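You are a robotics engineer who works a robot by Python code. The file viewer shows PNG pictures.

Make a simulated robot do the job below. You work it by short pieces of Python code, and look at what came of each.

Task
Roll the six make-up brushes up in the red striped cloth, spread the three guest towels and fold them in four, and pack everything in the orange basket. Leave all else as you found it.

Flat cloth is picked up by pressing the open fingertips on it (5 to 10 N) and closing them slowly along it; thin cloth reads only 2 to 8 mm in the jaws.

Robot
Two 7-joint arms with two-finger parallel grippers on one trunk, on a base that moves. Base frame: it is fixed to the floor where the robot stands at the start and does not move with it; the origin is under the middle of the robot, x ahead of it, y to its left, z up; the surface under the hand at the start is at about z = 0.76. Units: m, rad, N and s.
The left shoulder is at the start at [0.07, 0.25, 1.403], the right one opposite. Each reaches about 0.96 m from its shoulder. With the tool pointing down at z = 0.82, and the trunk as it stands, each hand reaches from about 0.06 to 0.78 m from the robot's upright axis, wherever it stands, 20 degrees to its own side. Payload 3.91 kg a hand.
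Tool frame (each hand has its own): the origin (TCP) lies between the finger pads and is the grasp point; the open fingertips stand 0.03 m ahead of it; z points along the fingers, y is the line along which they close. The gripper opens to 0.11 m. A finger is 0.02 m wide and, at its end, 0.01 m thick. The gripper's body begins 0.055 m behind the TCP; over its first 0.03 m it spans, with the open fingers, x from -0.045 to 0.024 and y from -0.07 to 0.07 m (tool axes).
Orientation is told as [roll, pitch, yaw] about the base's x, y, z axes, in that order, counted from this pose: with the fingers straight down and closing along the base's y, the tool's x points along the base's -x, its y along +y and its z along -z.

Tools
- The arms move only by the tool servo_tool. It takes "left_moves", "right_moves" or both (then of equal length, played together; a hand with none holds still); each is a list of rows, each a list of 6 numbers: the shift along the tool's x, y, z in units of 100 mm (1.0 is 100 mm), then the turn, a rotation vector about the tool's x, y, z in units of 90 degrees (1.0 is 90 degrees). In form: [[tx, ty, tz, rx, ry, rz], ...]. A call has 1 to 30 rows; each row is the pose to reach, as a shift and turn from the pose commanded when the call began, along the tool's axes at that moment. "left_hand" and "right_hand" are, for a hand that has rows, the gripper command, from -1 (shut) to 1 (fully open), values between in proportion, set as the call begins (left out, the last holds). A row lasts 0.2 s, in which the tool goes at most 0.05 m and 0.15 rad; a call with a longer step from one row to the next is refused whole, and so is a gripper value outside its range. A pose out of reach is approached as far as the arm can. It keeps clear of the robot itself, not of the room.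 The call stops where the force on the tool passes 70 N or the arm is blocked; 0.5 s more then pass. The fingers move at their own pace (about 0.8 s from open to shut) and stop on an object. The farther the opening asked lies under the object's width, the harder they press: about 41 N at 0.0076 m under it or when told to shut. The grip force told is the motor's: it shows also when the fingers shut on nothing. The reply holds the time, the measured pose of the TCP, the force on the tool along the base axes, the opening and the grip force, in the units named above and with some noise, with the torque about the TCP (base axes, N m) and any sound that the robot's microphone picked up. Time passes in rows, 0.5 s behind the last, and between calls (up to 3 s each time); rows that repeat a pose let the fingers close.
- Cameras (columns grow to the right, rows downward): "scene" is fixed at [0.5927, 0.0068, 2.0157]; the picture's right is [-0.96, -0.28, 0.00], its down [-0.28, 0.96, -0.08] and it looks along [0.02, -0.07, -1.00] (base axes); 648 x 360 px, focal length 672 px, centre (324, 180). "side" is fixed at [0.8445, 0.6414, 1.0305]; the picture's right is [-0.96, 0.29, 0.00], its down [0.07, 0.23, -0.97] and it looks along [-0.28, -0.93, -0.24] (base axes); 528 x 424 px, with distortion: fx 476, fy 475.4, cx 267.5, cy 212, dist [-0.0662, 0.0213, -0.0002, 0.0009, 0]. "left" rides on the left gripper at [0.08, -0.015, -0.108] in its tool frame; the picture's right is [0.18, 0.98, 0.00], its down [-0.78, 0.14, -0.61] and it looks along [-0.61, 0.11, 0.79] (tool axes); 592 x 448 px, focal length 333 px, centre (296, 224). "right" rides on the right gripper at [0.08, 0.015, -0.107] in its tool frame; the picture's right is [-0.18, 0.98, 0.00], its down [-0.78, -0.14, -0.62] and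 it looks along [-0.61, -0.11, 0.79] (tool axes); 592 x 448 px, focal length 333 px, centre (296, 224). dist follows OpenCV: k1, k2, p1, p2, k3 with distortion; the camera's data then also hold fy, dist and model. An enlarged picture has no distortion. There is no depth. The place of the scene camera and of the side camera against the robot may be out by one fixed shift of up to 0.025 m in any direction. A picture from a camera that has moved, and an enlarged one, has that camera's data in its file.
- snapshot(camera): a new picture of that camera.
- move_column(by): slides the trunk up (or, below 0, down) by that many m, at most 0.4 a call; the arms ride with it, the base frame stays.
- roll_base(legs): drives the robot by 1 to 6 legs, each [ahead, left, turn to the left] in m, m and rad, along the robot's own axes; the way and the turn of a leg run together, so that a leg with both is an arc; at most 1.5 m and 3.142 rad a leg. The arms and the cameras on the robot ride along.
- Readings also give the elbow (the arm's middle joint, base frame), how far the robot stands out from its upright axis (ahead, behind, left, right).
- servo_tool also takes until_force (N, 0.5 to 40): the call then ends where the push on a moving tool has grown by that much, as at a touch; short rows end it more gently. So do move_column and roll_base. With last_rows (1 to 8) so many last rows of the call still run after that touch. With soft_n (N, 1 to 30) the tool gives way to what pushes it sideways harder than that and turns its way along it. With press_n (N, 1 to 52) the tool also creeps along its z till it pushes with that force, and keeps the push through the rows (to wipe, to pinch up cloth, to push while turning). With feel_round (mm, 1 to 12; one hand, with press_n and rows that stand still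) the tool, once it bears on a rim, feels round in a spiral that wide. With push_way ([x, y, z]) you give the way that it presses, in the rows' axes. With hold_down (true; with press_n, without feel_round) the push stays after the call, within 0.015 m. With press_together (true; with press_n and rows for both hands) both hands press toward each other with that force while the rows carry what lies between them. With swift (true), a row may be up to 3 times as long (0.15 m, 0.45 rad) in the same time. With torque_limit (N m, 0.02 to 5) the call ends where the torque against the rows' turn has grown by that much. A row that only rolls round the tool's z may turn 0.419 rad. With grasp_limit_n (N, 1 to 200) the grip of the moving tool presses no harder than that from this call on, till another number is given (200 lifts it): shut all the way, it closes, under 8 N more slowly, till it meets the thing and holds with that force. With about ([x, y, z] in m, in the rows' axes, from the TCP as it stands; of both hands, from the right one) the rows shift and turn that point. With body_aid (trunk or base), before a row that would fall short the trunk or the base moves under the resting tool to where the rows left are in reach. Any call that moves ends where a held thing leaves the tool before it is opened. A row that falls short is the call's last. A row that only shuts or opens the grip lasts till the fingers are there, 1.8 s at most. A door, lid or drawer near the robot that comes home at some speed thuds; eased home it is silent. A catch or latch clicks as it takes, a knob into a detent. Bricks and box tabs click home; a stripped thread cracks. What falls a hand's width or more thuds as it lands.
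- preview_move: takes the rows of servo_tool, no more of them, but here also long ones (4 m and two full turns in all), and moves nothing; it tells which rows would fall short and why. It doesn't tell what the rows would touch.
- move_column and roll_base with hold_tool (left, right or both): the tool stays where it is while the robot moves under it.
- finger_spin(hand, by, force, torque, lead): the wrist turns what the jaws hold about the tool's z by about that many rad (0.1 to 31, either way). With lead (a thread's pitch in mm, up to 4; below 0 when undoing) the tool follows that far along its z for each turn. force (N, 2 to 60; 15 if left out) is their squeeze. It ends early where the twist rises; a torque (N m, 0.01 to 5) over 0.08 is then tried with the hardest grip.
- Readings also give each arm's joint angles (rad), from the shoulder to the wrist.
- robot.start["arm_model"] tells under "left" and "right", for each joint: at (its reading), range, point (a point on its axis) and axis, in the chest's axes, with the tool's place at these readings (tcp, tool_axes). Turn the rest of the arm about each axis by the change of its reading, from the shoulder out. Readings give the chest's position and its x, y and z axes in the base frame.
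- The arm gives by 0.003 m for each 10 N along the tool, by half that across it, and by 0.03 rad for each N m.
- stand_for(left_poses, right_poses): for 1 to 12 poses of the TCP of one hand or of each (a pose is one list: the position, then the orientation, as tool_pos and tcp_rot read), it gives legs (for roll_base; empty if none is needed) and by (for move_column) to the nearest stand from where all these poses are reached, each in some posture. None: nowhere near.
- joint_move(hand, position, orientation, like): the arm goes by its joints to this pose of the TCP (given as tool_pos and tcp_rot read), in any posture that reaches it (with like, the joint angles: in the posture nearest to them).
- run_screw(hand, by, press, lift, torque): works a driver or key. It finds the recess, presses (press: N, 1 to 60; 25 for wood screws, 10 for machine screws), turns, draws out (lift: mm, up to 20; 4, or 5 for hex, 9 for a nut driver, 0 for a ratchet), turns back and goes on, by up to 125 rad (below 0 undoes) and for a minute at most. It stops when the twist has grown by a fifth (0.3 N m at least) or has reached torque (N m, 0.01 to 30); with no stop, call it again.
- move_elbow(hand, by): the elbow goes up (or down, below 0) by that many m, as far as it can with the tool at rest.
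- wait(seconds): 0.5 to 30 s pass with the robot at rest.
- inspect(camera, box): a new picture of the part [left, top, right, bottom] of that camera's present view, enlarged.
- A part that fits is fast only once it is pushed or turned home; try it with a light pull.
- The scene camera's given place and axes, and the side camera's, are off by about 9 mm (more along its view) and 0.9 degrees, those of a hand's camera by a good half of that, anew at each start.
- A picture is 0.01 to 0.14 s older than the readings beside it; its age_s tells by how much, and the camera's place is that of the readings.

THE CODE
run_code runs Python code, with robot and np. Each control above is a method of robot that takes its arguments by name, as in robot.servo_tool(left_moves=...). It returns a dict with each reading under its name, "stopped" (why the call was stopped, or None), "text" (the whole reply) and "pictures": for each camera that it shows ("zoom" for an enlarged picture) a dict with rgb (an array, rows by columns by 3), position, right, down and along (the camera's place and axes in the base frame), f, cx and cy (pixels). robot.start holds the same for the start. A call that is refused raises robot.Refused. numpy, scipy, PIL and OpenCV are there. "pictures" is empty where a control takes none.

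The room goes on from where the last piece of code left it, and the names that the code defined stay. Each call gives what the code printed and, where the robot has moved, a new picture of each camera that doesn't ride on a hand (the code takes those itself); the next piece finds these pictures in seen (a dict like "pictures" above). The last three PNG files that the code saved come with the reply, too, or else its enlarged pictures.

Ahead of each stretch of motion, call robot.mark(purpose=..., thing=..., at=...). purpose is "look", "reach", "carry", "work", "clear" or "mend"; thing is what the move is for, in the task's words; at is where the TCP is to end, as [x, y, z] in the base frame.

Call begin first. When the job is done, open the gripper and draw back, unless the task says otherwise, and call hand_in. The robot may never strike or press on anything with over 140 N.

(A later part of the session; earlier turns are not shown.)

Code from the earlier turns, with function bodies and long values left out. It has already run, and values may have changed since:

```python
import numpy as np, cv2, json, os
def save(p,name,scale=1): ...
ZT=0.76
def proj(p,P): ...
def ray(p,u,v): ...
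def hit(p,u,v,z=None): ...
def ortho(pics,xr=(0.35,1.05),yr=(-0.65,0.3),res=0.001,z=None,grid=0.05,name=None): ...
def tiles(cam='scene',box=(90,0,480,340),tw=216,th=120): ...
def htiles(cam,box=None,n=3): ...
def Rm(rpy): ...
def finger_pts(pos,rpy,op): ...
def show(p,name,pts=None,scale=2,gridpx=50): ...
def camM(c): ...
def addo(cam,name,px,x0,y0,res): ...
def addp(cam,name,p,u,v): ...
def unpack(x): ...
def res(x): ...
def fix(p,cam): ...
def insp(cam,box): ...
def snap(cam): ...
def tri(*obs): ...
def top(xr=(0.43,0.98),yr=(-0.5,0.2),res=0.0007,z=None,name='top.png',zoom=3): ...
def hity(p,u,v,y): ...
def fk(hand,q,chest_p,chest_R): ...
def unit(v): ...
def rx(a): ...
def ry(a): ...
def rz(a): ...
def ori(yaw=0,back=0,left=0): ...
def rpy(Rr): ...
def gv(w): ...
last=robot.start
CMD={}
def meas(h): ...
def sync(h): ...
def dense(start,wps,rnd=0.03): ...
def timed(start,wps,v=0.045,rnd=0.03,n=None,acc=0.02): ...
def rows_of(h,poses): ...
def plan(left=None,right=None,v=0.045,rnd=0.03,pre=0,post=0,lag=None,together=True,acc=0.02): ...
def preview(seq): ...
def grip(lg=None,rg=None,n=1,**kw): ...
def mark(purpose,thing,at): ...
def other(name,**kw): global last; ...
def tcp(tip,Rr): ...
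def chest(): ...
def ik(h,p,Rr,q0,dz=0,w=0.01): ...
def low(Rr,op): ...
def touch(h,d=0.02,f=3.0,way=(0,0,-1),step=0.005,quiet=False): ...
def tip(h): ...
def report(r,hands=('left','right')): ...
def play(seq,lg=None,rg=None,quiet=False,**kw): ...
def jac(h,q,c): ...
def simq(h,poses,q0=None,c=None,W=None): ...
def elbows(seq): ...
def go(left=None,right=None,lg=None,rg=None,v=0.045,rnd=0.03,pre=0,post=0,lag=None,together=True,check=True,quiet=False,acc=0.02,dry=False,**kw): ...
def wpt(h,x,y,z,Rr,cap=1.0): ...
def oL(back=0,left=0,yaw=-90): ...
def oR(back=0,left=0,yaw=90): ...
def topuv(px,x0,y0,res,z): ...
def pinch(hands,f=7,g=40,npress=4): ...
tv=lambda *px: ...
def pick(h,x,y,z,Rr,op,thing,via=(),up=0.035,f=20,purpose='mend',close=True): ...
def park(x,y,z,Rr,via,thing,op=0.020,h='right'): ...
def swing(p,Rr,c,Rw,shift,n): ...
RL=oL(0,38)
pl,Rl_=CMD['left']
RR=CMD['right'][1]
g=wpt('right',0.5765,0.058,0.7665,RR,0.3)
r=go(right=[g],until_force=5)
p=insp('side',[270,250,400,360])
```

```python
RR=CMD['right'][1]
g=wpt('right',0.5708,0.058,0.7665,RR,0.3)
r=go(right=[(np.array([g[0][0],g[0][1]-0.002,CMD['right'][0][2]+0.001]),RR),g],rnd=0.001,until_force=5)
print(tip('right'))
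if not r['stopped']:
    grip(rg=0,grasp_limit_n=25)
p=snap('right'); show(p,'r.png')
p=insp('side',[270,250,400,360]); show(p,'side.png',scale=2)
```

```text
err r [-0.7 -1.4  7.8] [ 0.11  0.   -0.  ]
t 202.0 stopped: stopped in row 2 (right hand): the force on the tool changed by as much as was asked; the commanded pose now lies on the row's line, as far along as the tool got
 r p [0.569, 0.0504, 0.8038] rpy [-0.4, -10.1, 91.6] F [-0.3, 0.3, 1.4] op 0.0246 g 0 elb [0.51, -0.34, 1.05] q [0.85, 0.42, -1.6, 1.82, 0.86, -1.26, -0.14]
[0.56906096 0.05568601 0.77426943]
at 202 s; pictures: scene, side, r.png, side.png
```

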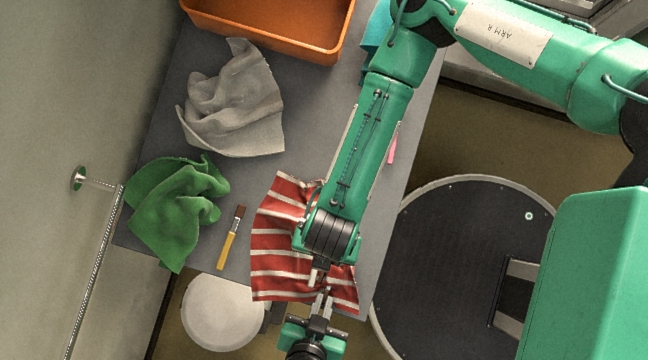

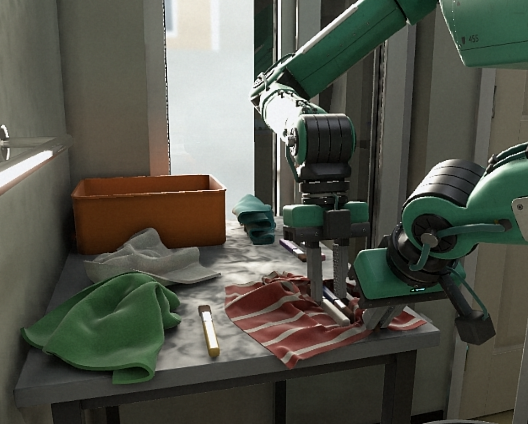

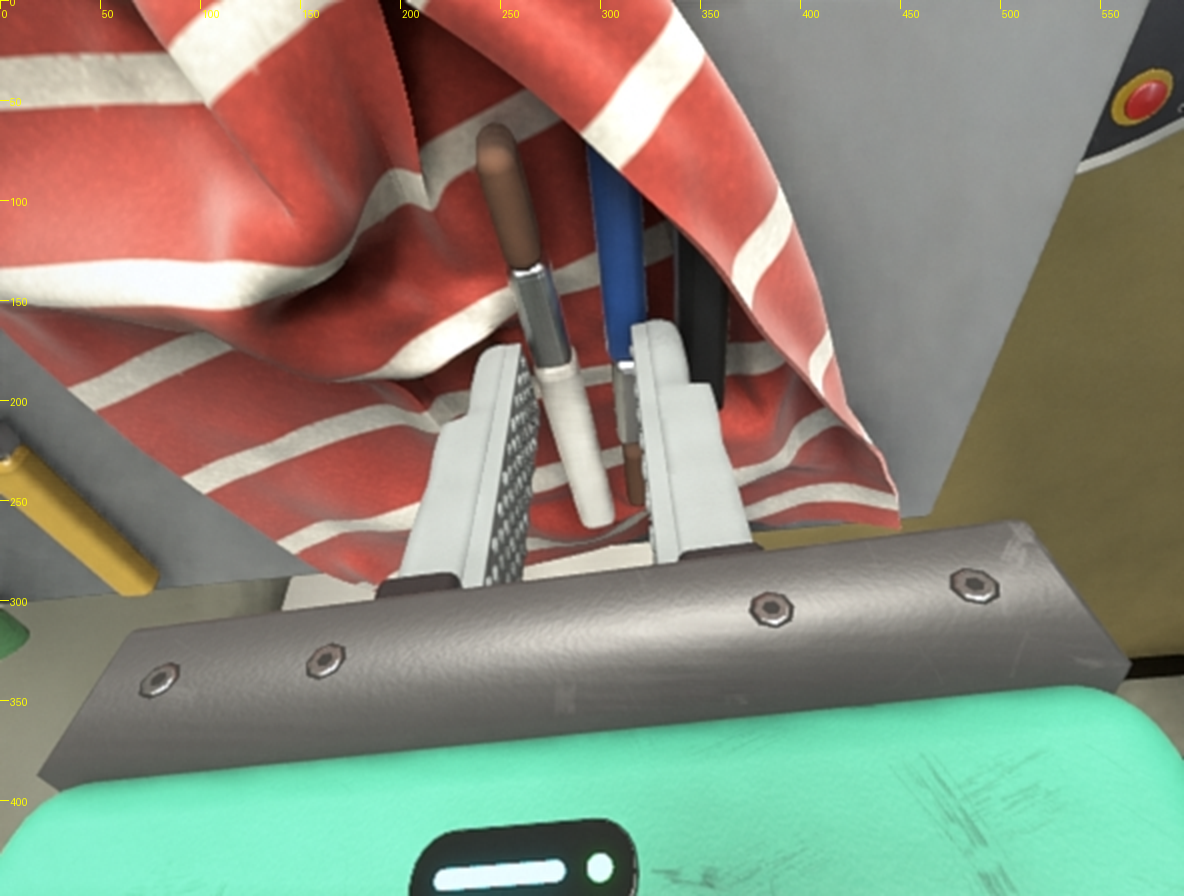

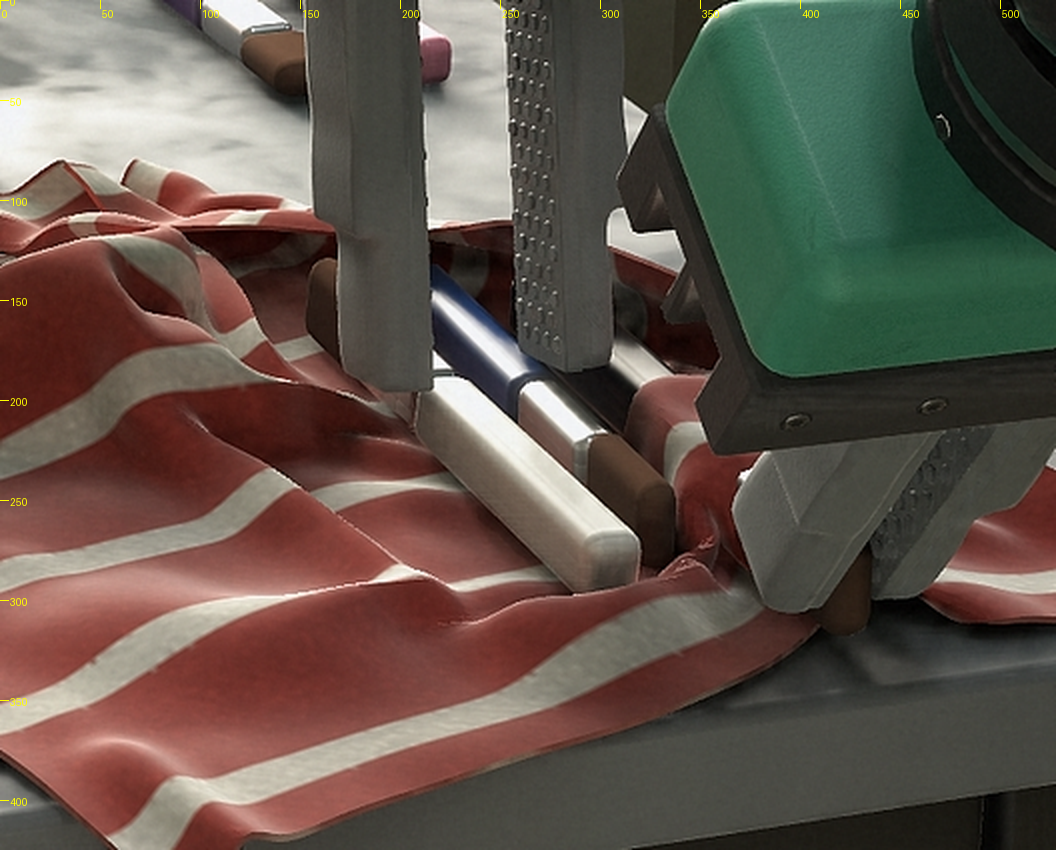

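```python
p=insp('right',[200,40,400,260])
ortho([p],(0.52,0.62),(-0.03,0.15),0.0002,z=0.774,grid=0.01,name='o.png')
print(tip('right'))
```

```text
[0.56906096 0.05568601 0.77426943]
at 202 s; pictures: o.png
```

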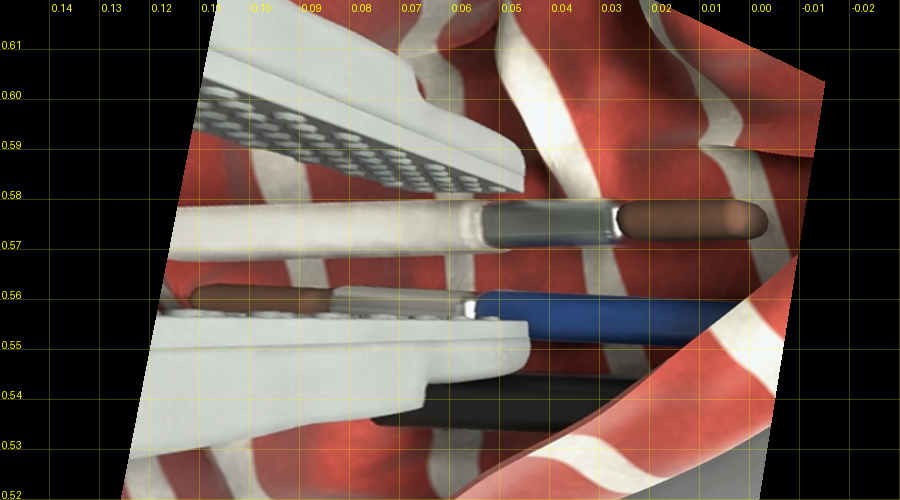

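```python
p0,RR=CMD['right']
play({'right':[(p0+[0.004,0,-0.0007],RR),(p0+[0.0078,0,-0.0007],RR),(p0+[0.0078,0,0.005],RR),(p0+[0.002,0.002,0.005],RR)]})
p=insp('right',[200,40,400,260])
ortho([p],(0.52,0.62),(-0.03,0.15),0.0002,z=0.774,grid=0.01,name='o.png')
print(tip('right'))
```

```text
err r [-0.1 -0.4 -0.7] [ 0.   -0.11 -0.02]
t 203.2 stopped: None
 r p [0.5709, 0.052, 0.8081] rpy [-0.5, -10.1, 91.6] F [-0.5, -0.2, 0.2] op 0.0246 g 0 elb [0.51, -0.34, 1.06] q [0.85, 0.42, -1.6, 1.82, 0.87, -1.27, -0.14]
[0.57102093 0.05728762 0.77856991]
at 203 s; pictures: scene, side, o.png
```

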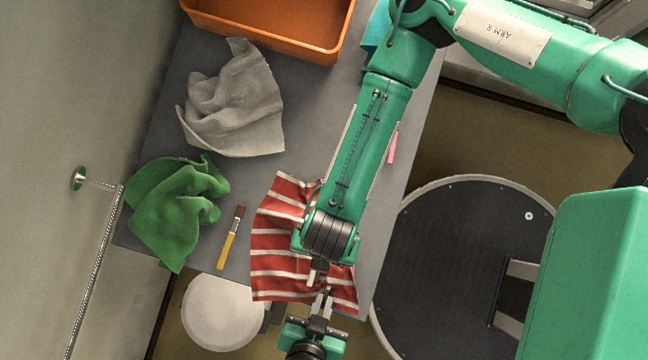

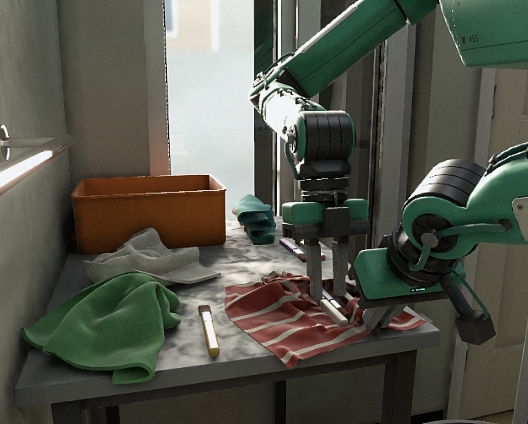

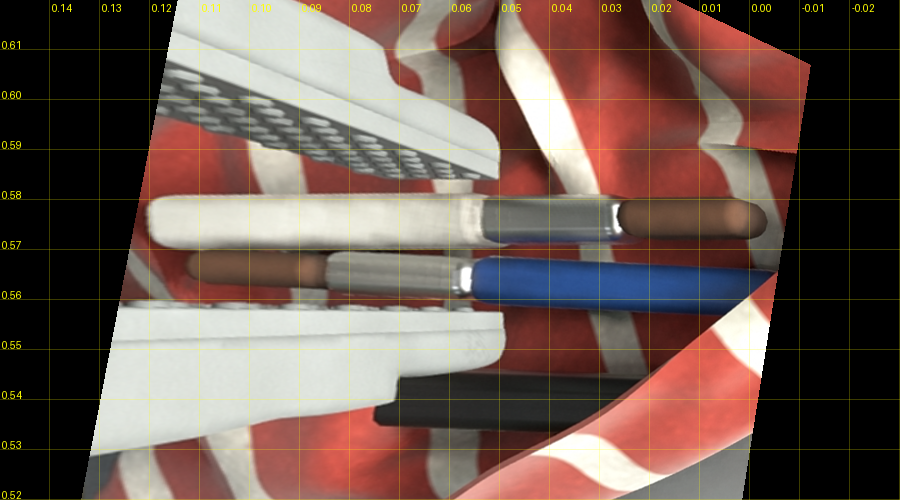

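```python
p0,RR=CMD['right']
r=play({'right':[(p0+[-0.0005,0,-0.006],RR),(p0+[-0.0005,0,-0.012],RR)]},until_force=6)
if not r['stopped']:
    r=grip(rg=0,grasp_limit_n=25)
    if 0.017<r['right_gripper_opening' if 'right_gripper_opening' in r else [k for k in r if 'right' in k and 'open' in k][0]]<0.024:
        p0=CMD['right'][0]
        go(right=[(p0+[0.004,0.002,0.012],RR),(p0+[0.012,0.004,0.045],RR)],rnd=0.008)
p=snap('right'); show(p,'r.png')
```

```text
err r [ 0.5  0.5 -0.2] [ 0.   -0.11 -0.02]
t 204.2 stopped: None
 r p [0.5709, 0.0525, 0.7959] rpy [-0.5, -10.1, 91.6] F [-0.5, 0.0, 0.3] op 0.0246 g 0 elb [0.51, -0.34, 1.05] q [0.84, 0.41, -1.6, 1.79, 0.85, -1.25, -0.15]
  err r [ 0.  -0.4  0.3] [-0.18  0.11  0.02]
t 209.3 stopped: None
 r p [0.5709, 0.0521, 0.7962] rpy [-0.3, -10.0, 91.6] F [-0.7, -0.2, -0.1] op 0.0199 g 22 elb [0.51, -0.34, 1.05] q [0.84, 0.41, -1.6, 1.79, 0.86, -1.25, -0.15]
 extra {'left_mean force': [0.01, -0.74, 0.4], 'right_mean force': [-0.7, -0.21, 0.1]}
  err r [0.  0.  0.2] [-0.18  0.11  0.02]
t 210.9 stopped: None
 r p [0.5829, 0.0561, 0.8414] rpy [-0.3, -10.0, 91.6] F [-0.3, -0.2, 0.1] op 0.0199 g 22 elb [0.52, -0.34, 1.07] q [0.9, 0.41, -1.56, 1.85, 0.92, -1.32, -0.14]
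at 211 s; pictures: scene, side, r.png
```

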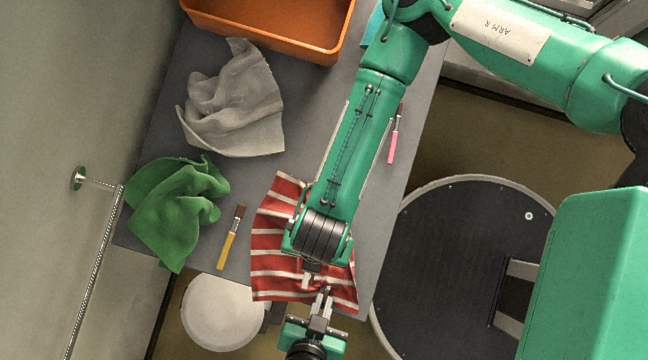

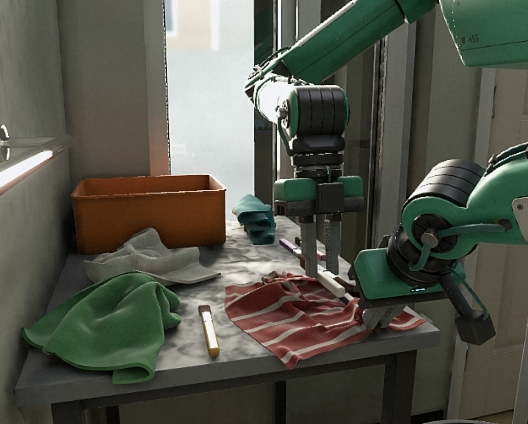

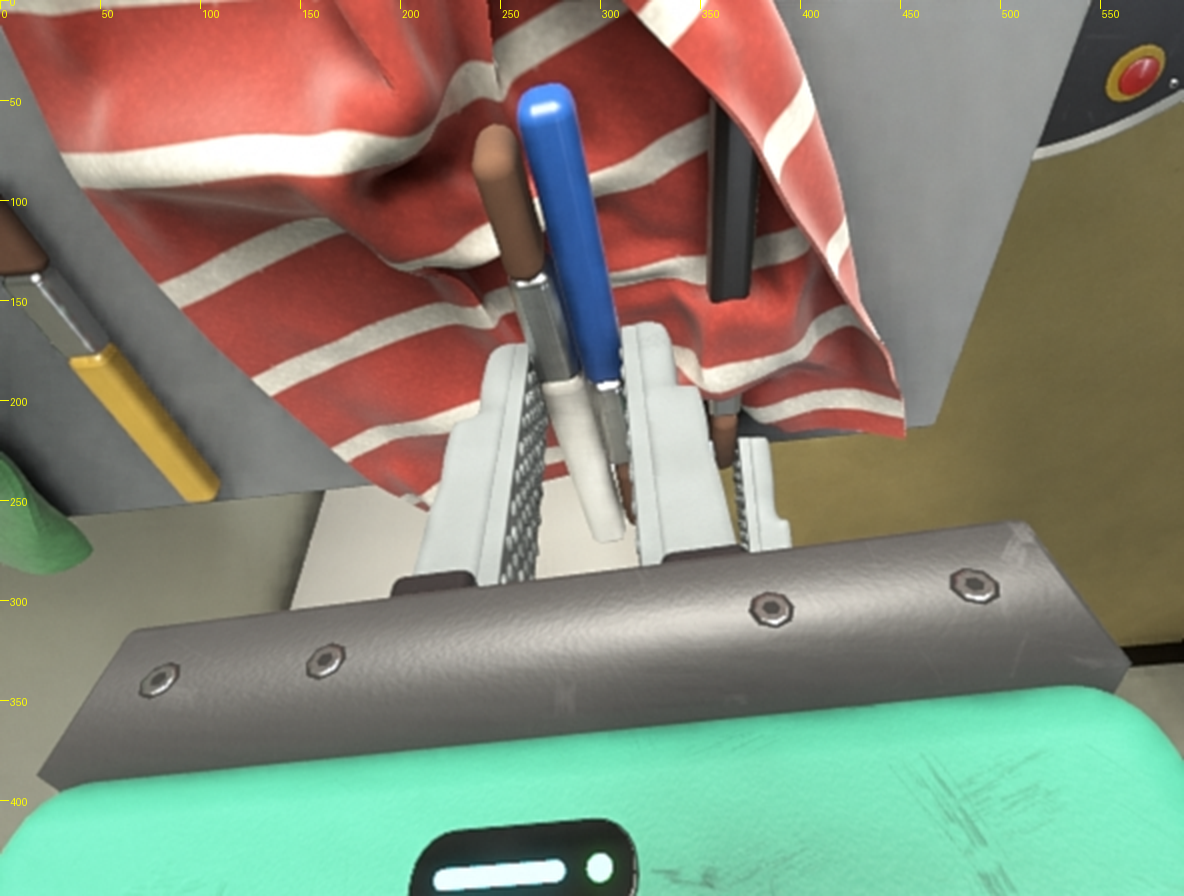

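```python
RR=CMD['right'][1]
for (x,y) in [(0.575,-0.19),(0.575,-0.175)]:
    g=wpt('right',x,y,0.7655,RR,0.4)
    go(right=[(g[0]+[0,0.02,0.04],RR),g],rnd=0.02,dry=True)
```

```text
10 every row is in reach {'right': {'ymin': np.float64(-0.52), 'ymax': np.float64(-0.352), 'zmin': np.float64(1.072), 'end': array([ 0.41, -0.52,  1.14]), 'q': array([ 0.82,  0.98, -1.58,  1.93,  1.01, -1.  , -0.55]), 'margin': array([1.98, 0.84, 0.99, 0.49, 1.84, 0.7 , 2.45])}}
9 every row is in reach {'right': {'ymin': np.float64(-0.512), 'ymax': np.float64(-0.353), 'zmin': np.float64(1.072), 'end': array([ 0.41, -0.51,  1.13]), 'q': array([ 0.82,  0.95, -1.58,  1.94,  1.  , -1.02, -0.51]), 'margin': array([1.98, 0.85, 0.99, 0.5 , 1.85, 0.7 , 2.49])}}
at 214 s; pictures: scene, side
```

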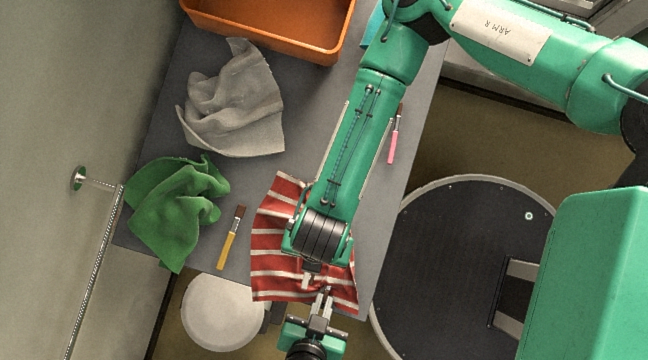

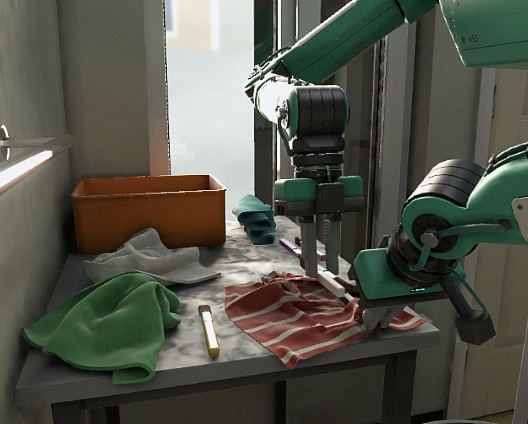

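```python
RR=rx(-2.5)@CMD['right'][1]
g=wpt('right',0.595,-0.186,0.768,RR,0.4)
W=[(g[0]+[0,0.02,0.04],RR),g]
go(right=W,rnd=0.02,dry=True)
mark('mend','white and blue make-up brushes',g[0])
go(right=W,rnd=0.02)
grip(rg=0.028)
top((0.44,0.76),(-0.28,0.20),0.0004,0.770,name='top.png',zoom=6)
```

```text
9 every row is in reach {'right': {'ymin': np.float64(-0.508), 'ymax': np.float64(-0.353), 'zmin': np.float64(1.073), 'end': array([ 0.42, -0.51,  1.14]), 'q': array([ 0.85,  0.93, -1.57,  1.89,  1.02, -1.06, -0.54]), 'margin': array([2.01, 0.85, 0.99, 0.54, 1.83, 0.7 , 2.46])}}
  err r [-1.  -0.8  0.9] [-0.25  0.04  0.02]
t 218.9 stopped: None
 r p [0.5929, -0.1918, 0.7986] rpy [-0.3, -7.4, 91.6] F [-0.8, 0.0, 0.0] op 0.0199 g 22 elb [0.42, -0.51, 1.14] q [0.86, 0.94, -1.59, 1.91, 1.01, -1.07, -0.52]
  err r [-0.1 -0.3  0.3] [-0.25  0.04  0.02]
t 219.7 stopped: None
 r p [0.5928, -0.1921, 0.7989] rpy [-0.3, -7.4, 91.6] F [-0.7, 0.1, 0.2] op 0.0280 g 0 elb [0.42, -0.51, 1.14] q [0.86, 0.94, -1.59, 1.91, 1.01, -1.07, -0.52]
 extra {'left_mean force': [0.03, -0.68, 0.41], 'right_mean force': [-0.63, 0.02, 0.21]}
at 220 s; pictures: scene, side, top.png
```

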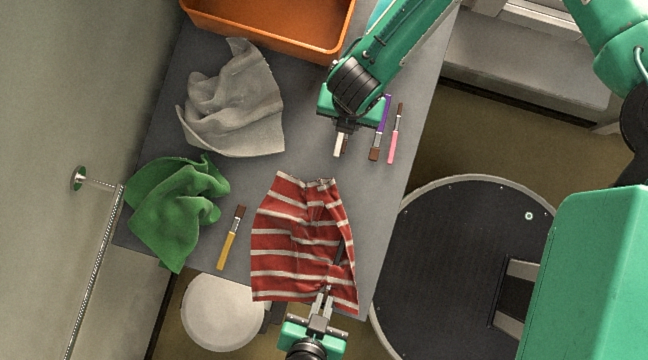

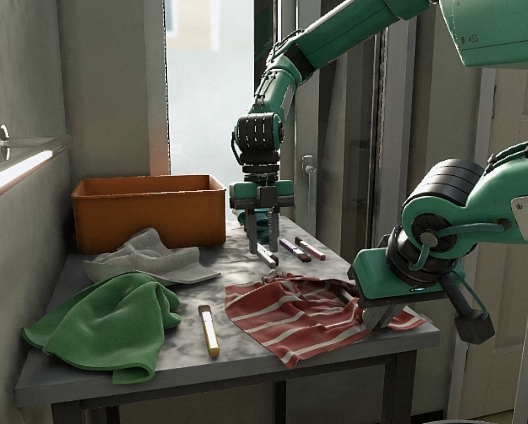

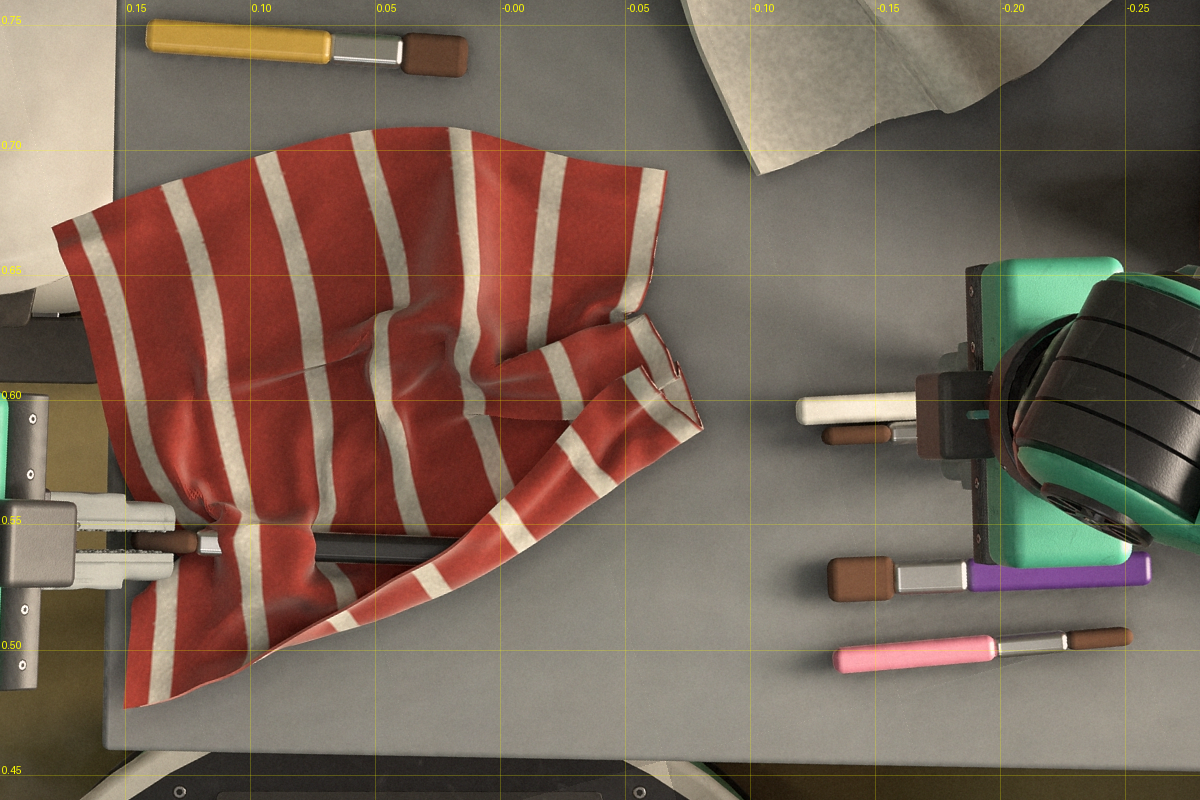

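```python
RR=oR(0,-16,90)
g=wpt('right',0.5425,0.091,ZT+0.0065,RR,0.4)
p0,R0_=CMD['right']
W=[(p0+[0,0,0.045],R0_),(g[0]+[0,-0.015,0.045],RR),g]
go(right=W,rnd=0.02,dry=True)
mark('mend','red striped cloth',g[0])
go(right=W,rnd=0.02,rg=0.034)
p=insp('side',[270,250,400,360]); show(p,'side.png',scale=2)
p=snap('right'); show(p,'r.png')
```

```text
11 every row is in reach {'right': {'ymin': np.float64(-0.517), 'ymax': np.float64(-0.334), 'zmin': np.float64(1.036), 'end': array([ 0.5 , -0.33,  1.04]), 'q': array([ 0.78,  0.39, -1.59,  1.82,  0.81, -1.17, -0.09]), 'margin': array([1.93, 0.79, 0.97, 0.5 , 1.81, 0.77, 2.47])}}
Traceback (most recent call last):
  File "code84", line 8, in <module>
    go(right=W,rnd=0.02,rg=0.034)
    ~~^^^^^^^^^^^^^^^^^^^^^^^^^^^
  File "code28", line 14, in go
    if 'right' in el and el['right']['ymin']<-0.512: raise RuntimeError('elbow '+str(el))
                                                     ^^^^^^^^^^^^^^^^^^^^^^^^^^^^^^^^^^^^
RuntimeError: elbow {'right': {'ymin': np.float64(-0.517), 'ymax': np.float64(-0.334), 'zmin': np.float64(1.036), 'end': array([ 0.5 , -0.33,  1.04]), 'q': array([ 0.78,  0.39, -1.59,  1.82,  0.81, -1.17, -0.09]), 'margin': array([1.93, 0.79, 0.97, 0.5 , 1.81, 0.77, 2.47])}}
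at 220 s; pictures: scene, side
```

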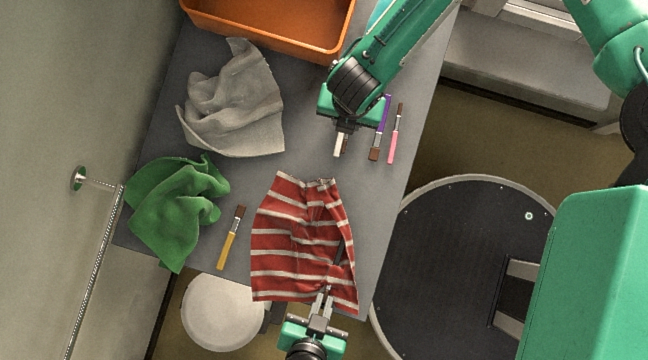

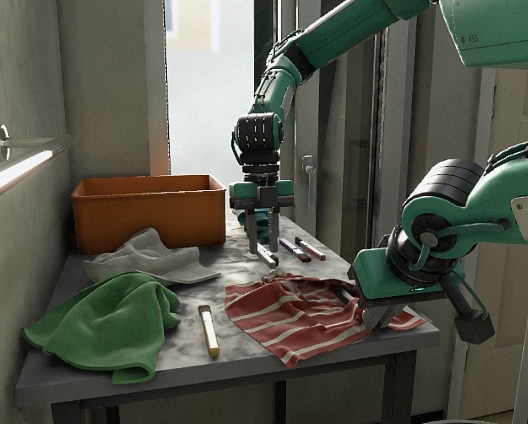

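```python
W=[(p0+[0,0.035,0.045],R0_),(g[0]+[0,-0.015,0.045],RR),g]
go(right=W,rnd=0.02,rg=0.034)
p=insp('side',[270,250,400,360]); show(p,'side.png',scale=2)
p=snap('right'); show(p,'r.png')
```

```text
err r [ 1.3  1.8 -1.1] [-0.59  0.28 -0.14]
t 222.5 stopped: None
 r p [0.5428, 0.0835, 0.7942] rpy [0.3, -15.4, 89.8] F [-0.4, -0.4, 1.1] op 0.0339 g 0 elb [0.5, -0.33, 1.03] q [0.77, 0.38, -1.58, 1.82, 0.8, -1.2, -0.09]
at 222 s; pictures: scene, side, side.png, r.png
```

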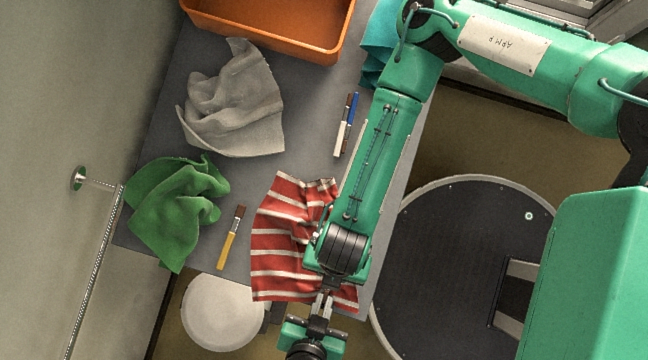

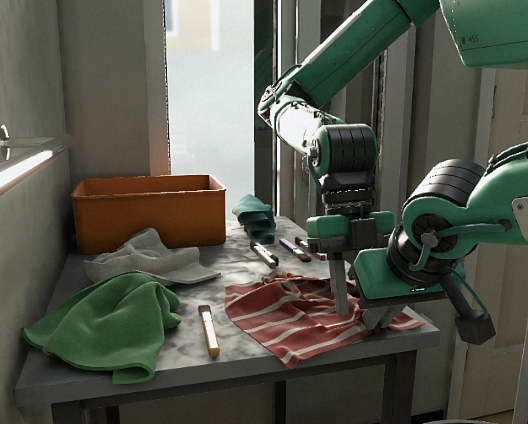

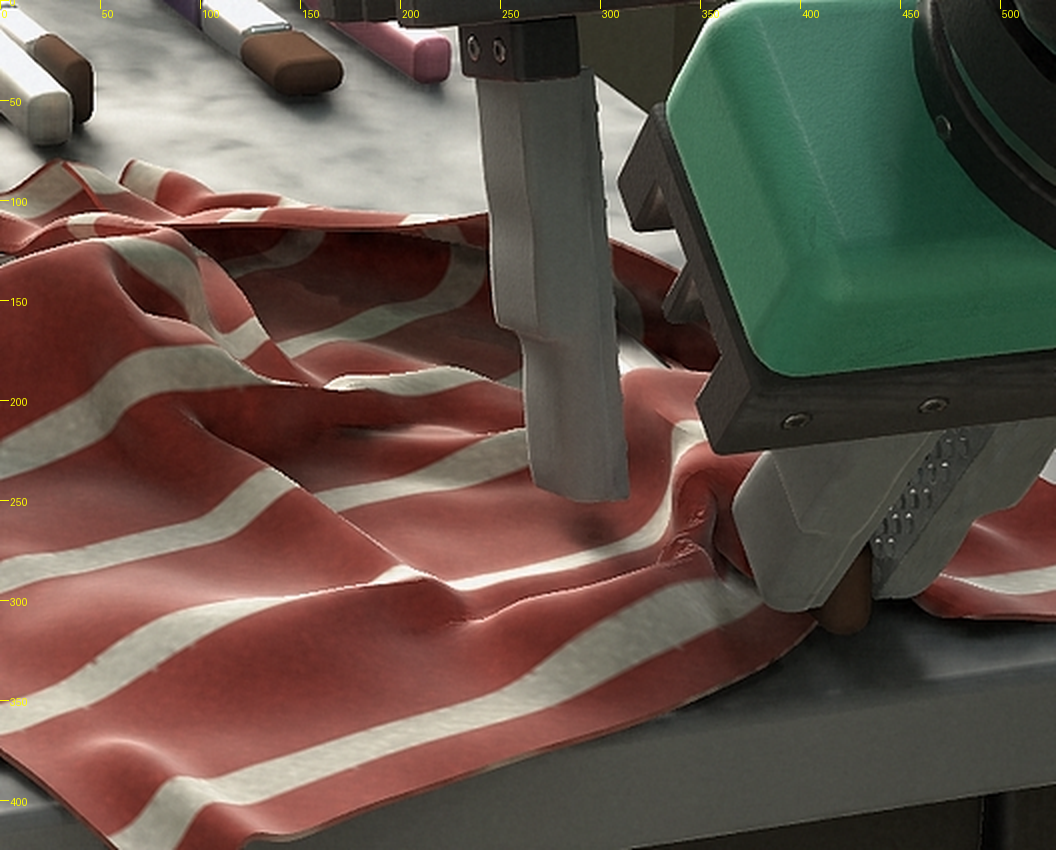

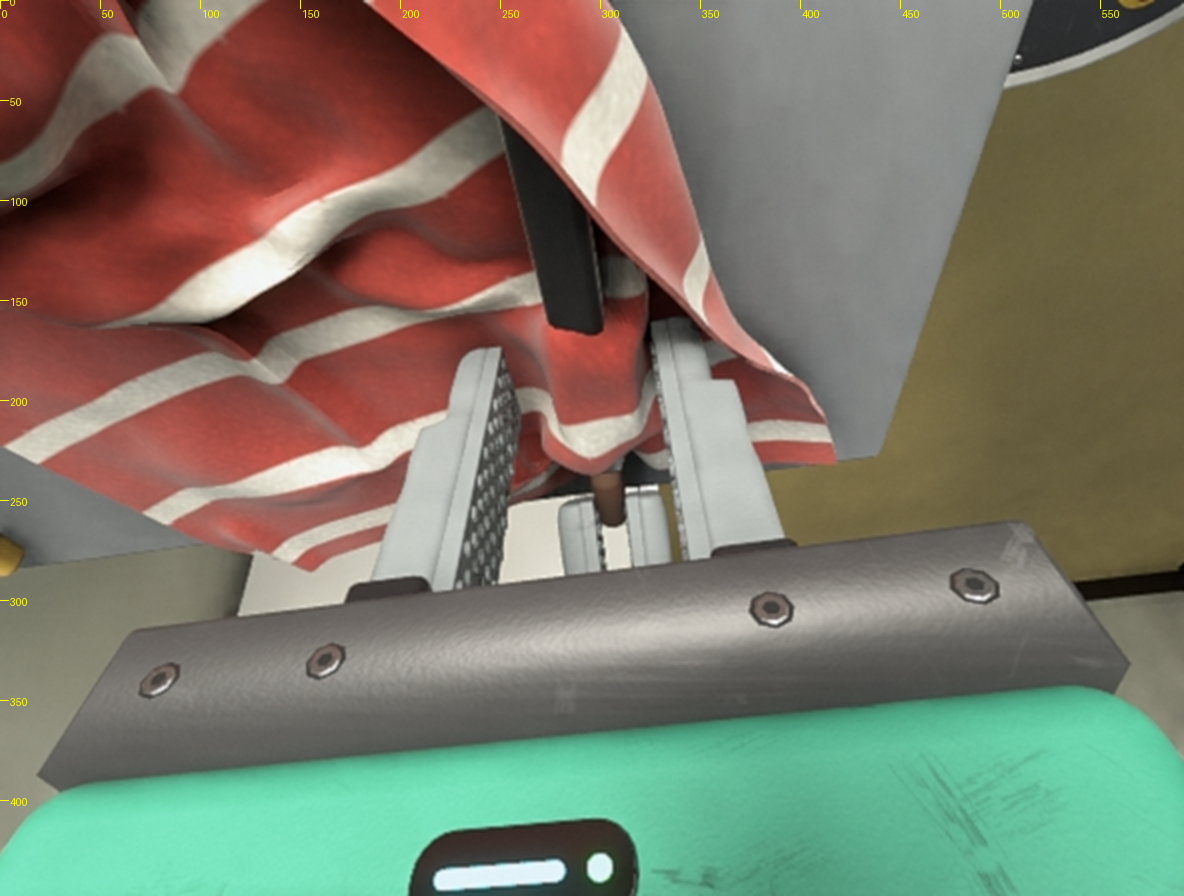

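```python
r=play({'right':[CMD['right']]*4},press_n=30,hold_down=True)
pl,Rl_=CMD['left']
mark('mend','black make-up brush',pl+[0,0.005,0.035])
r=play({'left':[(pl+np.array([0,0.0007,0.005])*(i+1),Rl_) for i in range(7)]},until_force=15)
p=insp('side',[270,250,400,360]); show(p,'side.png',scale=2)
p=snap('right'); show(p,'r.png')
p=snap('left'); show(p,'l.png')
```

```text
err r [-0.1  1.8 -2.9] [-0.47  0.   -0.1 ]
t 223.4 stopped: None
 r p [0.5427, 0.0853, 0.7913] rpy [0.0, -15.5, 89.9] F [-2.1, -7.5, 28.6] op 0.0339 g 0 elb [0.49, -0.33, 1.03] q [0.77, 0.38, -1.58, 1.8, 0.79, -1.19, -0.1]
 extra {'left_mean force': [0.31, -0.34, 0.81], 'right_mean force': [-0.95, -3.81, 15.5], 'right_still pressing with': 30}
  err l [1.1 0.  1.1] [ 1.5  -0.19  0.32]
t 225.4 stopped: None
 l p [0.5473, 0.1658, 0.8339] rpy [0.2, -36.5, -91.8] F [4.3, -1.7, -12.2] op 0.0076 g 41 elb [0.39, 0.6, 1.08] q [0.6, 0.88, -1.34, 2.01, 1.17, -0.8, -0.65]
 extra {'right_still pressing with': 30}
at 226 s; pictures: scene, side, side.png, r.png, l.png
```

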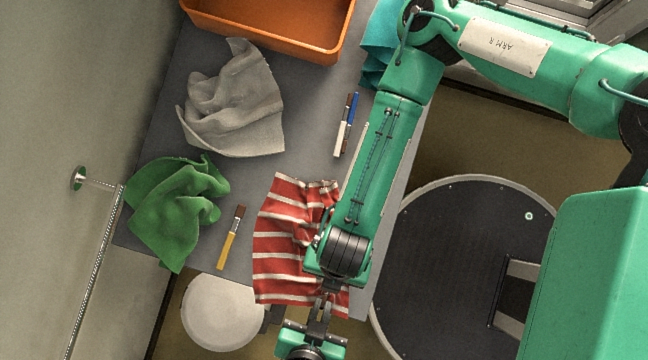

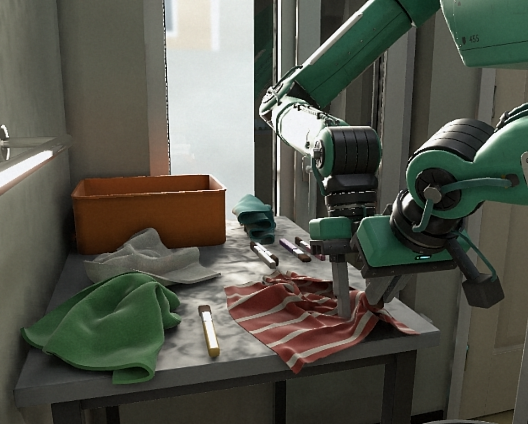

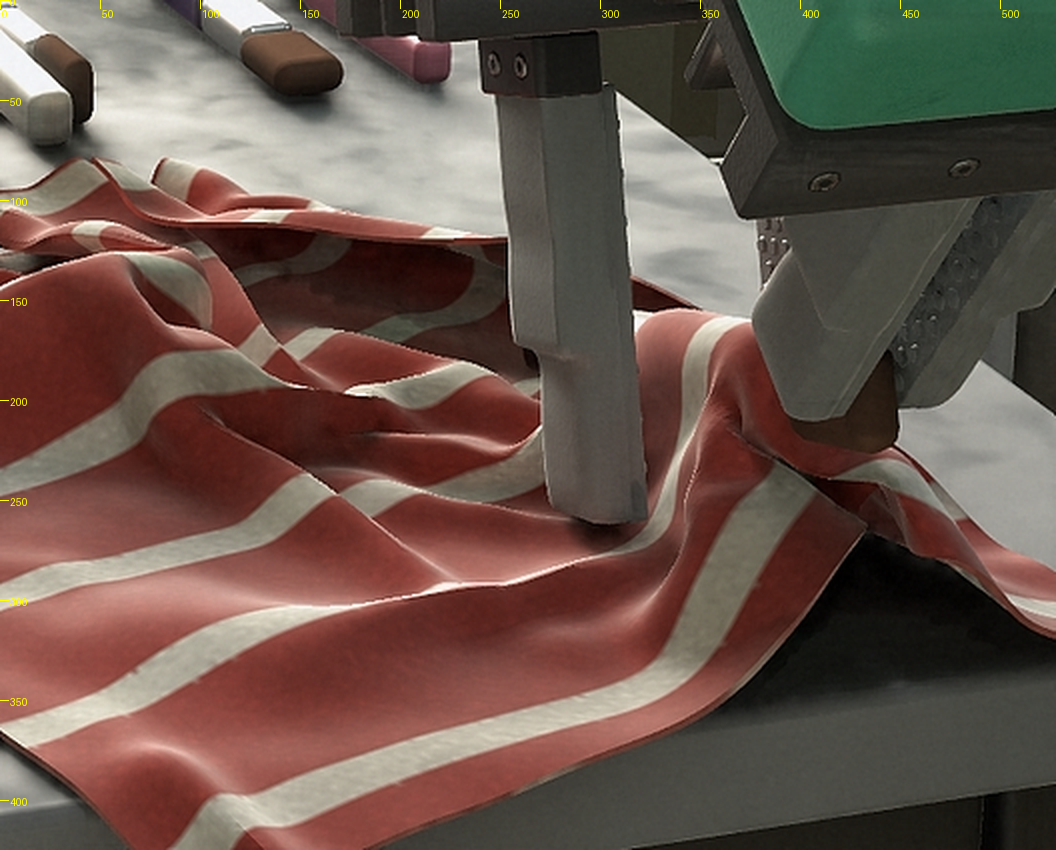

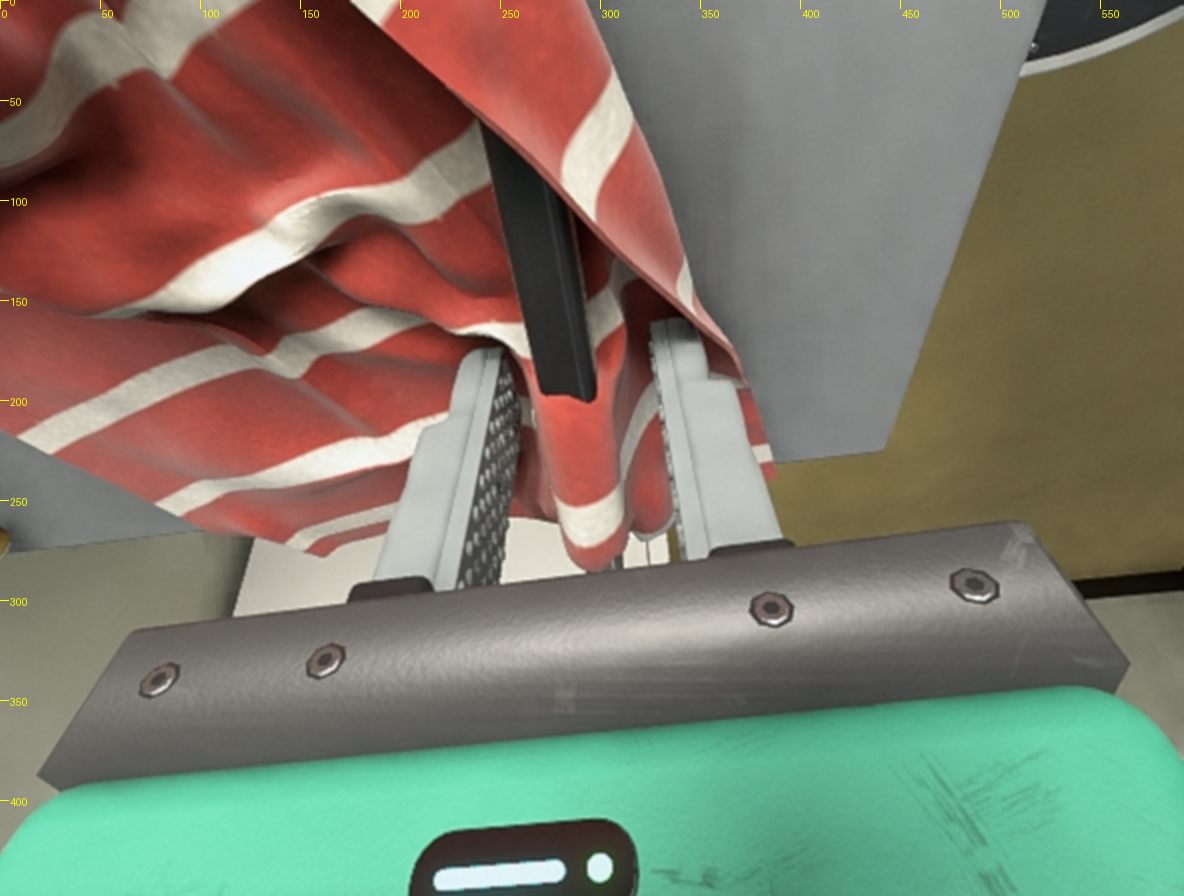

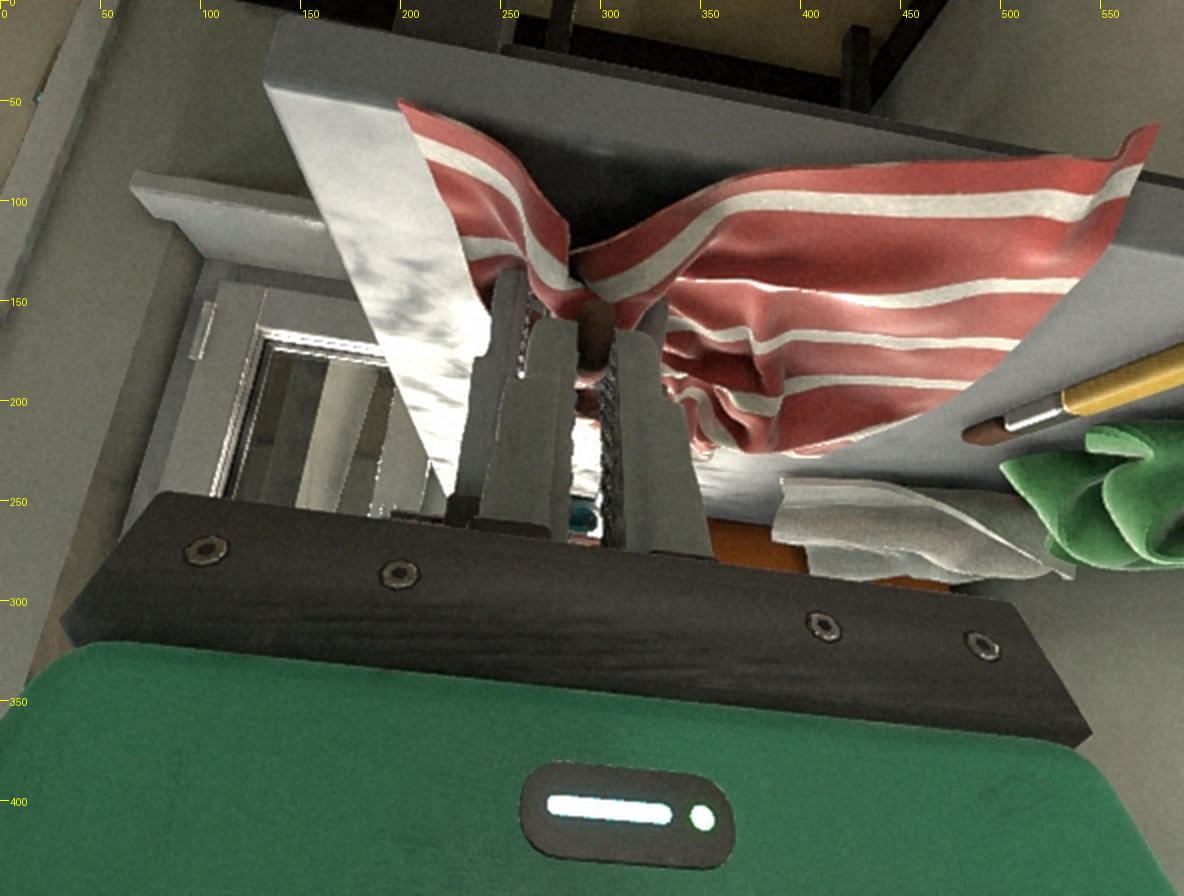

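```python
p=snap('right')
for uv in [(590,295),(540,298),(590,200),(590,330),(120,300)]: print(uv,hit(p,*uv,0.0).round(2))
pl,Rl_=CMD['left']
go(left=[(pl+[0,0.11,0.01],Rl_)],dry=True)
go(left=[(pl+[0,0.11,0.01],rx(12)@Rl_)],dry=True)
print(last.keys())
```

```text
(590, 295) [-1.16  2.44  0.  ]
(540, 298) [-0.82  2.4   0.  ]
(590, 200) [-0.58  1.28  0.  ]
(590, 330) [-1.61  3.33  0.  ]
(120, 300) [1.85 1.68 0.  ]
5 every row is in reach {'left': {'ymin': np.float64(0.605), 'ymax': np.float64(0.654), 'zmin': np.float64(1.089), 'end': array([0.34, 0.65, 1.15]), 'q': array([ 0.58,  1.13, -1.3 ,  1.98,  1.53, -0.72, -1.05]), 'margin': array([1.73, 1.31, 1.23, 0.52, 1.33, 1.24, 1.95])}}
5 every row is in reach {'left': {'ymin': np.float64(0.604), 'ymax': np.float64(0.646), 'zmin': np.float64(1.089), 'end': array([0.35, 0.65, 1.14]), 'q': array([ 0.64,  1.09, -1.34,  2.05,  1.23, -0.89, -0.74]), 'margin': array([1.75, 1.31, 1.23, 0.47, 1.63, 1.12, 2.26])}}
dict_keys(['stopped', 'text', 't', 'left_tool_pos', 'left_tcp_rot', 'left_contact_force', 'left_torque', 'left_opening', 'left_finger_force', 'left_joint angles', 'left_elbow', 'right_tool_pos', 'right_tcp_rot', 'right_contact_force', 'right_still pressing with', 'right_torque', 'right_opening', 'right_finger_force', 'right_joint angles', 'right_elbow', "left joints allow a turn about the tool's z of", 'trunk travel left (down, up)', 'robot x, y, heading', 'stands out', 'chest position', 'chest axes', 'pictures'])
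at 226 s; pictures: scene, side
```

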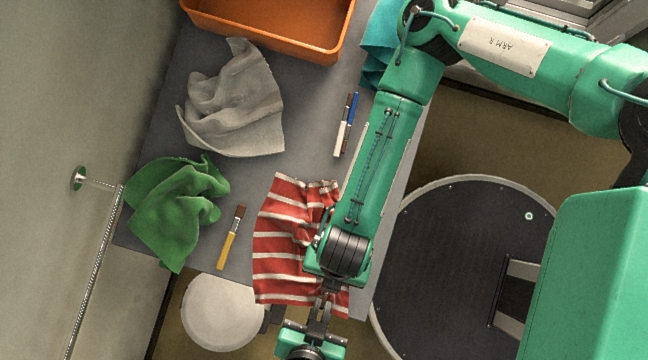

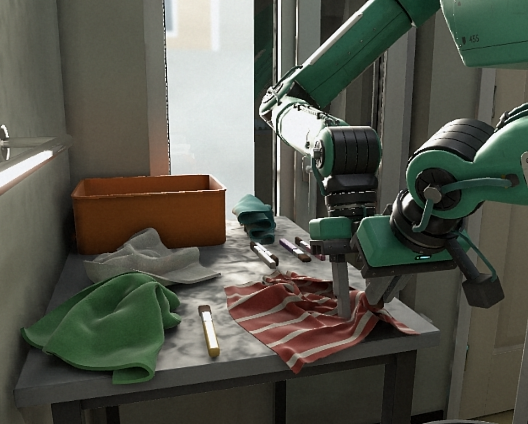

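```python
pl,Rl_=CMD['left']
mark('mend','black make-up brush',pl+[0,0.05,-0.012])
pts=[pl+np.array([0.001,0.006*(i+1),-min(0.012,0.004*(i+1))]) for i in range(8)]
r=play({'left':[(q,Rl_) for q in pts]},until_force=16)
p=insp('side',[270,250,430,370]); show(p,'side.png',scale=2)
p=snap('right'); show(p,'r.png')
```

```text
err l [ 0.5 -2.3  5.4] [ 0.12 -0.32  0.17]
t 228.3 stopped: None
 l p [0.5477, 0.2115, 0.8262] rpy [0.4, -37.9, -92.1] F [0.6, -3.3, -0.7] op 0.0076 g 41 elb [0.36, 0.62, 1.11] q [0.58, 0.98, -1.33, 1.98, 1.32, -0.73, -0.84]
 extra {'right_still pressing with': 30}
at 230 s; pictures: scene, side, side.png, r.png
```

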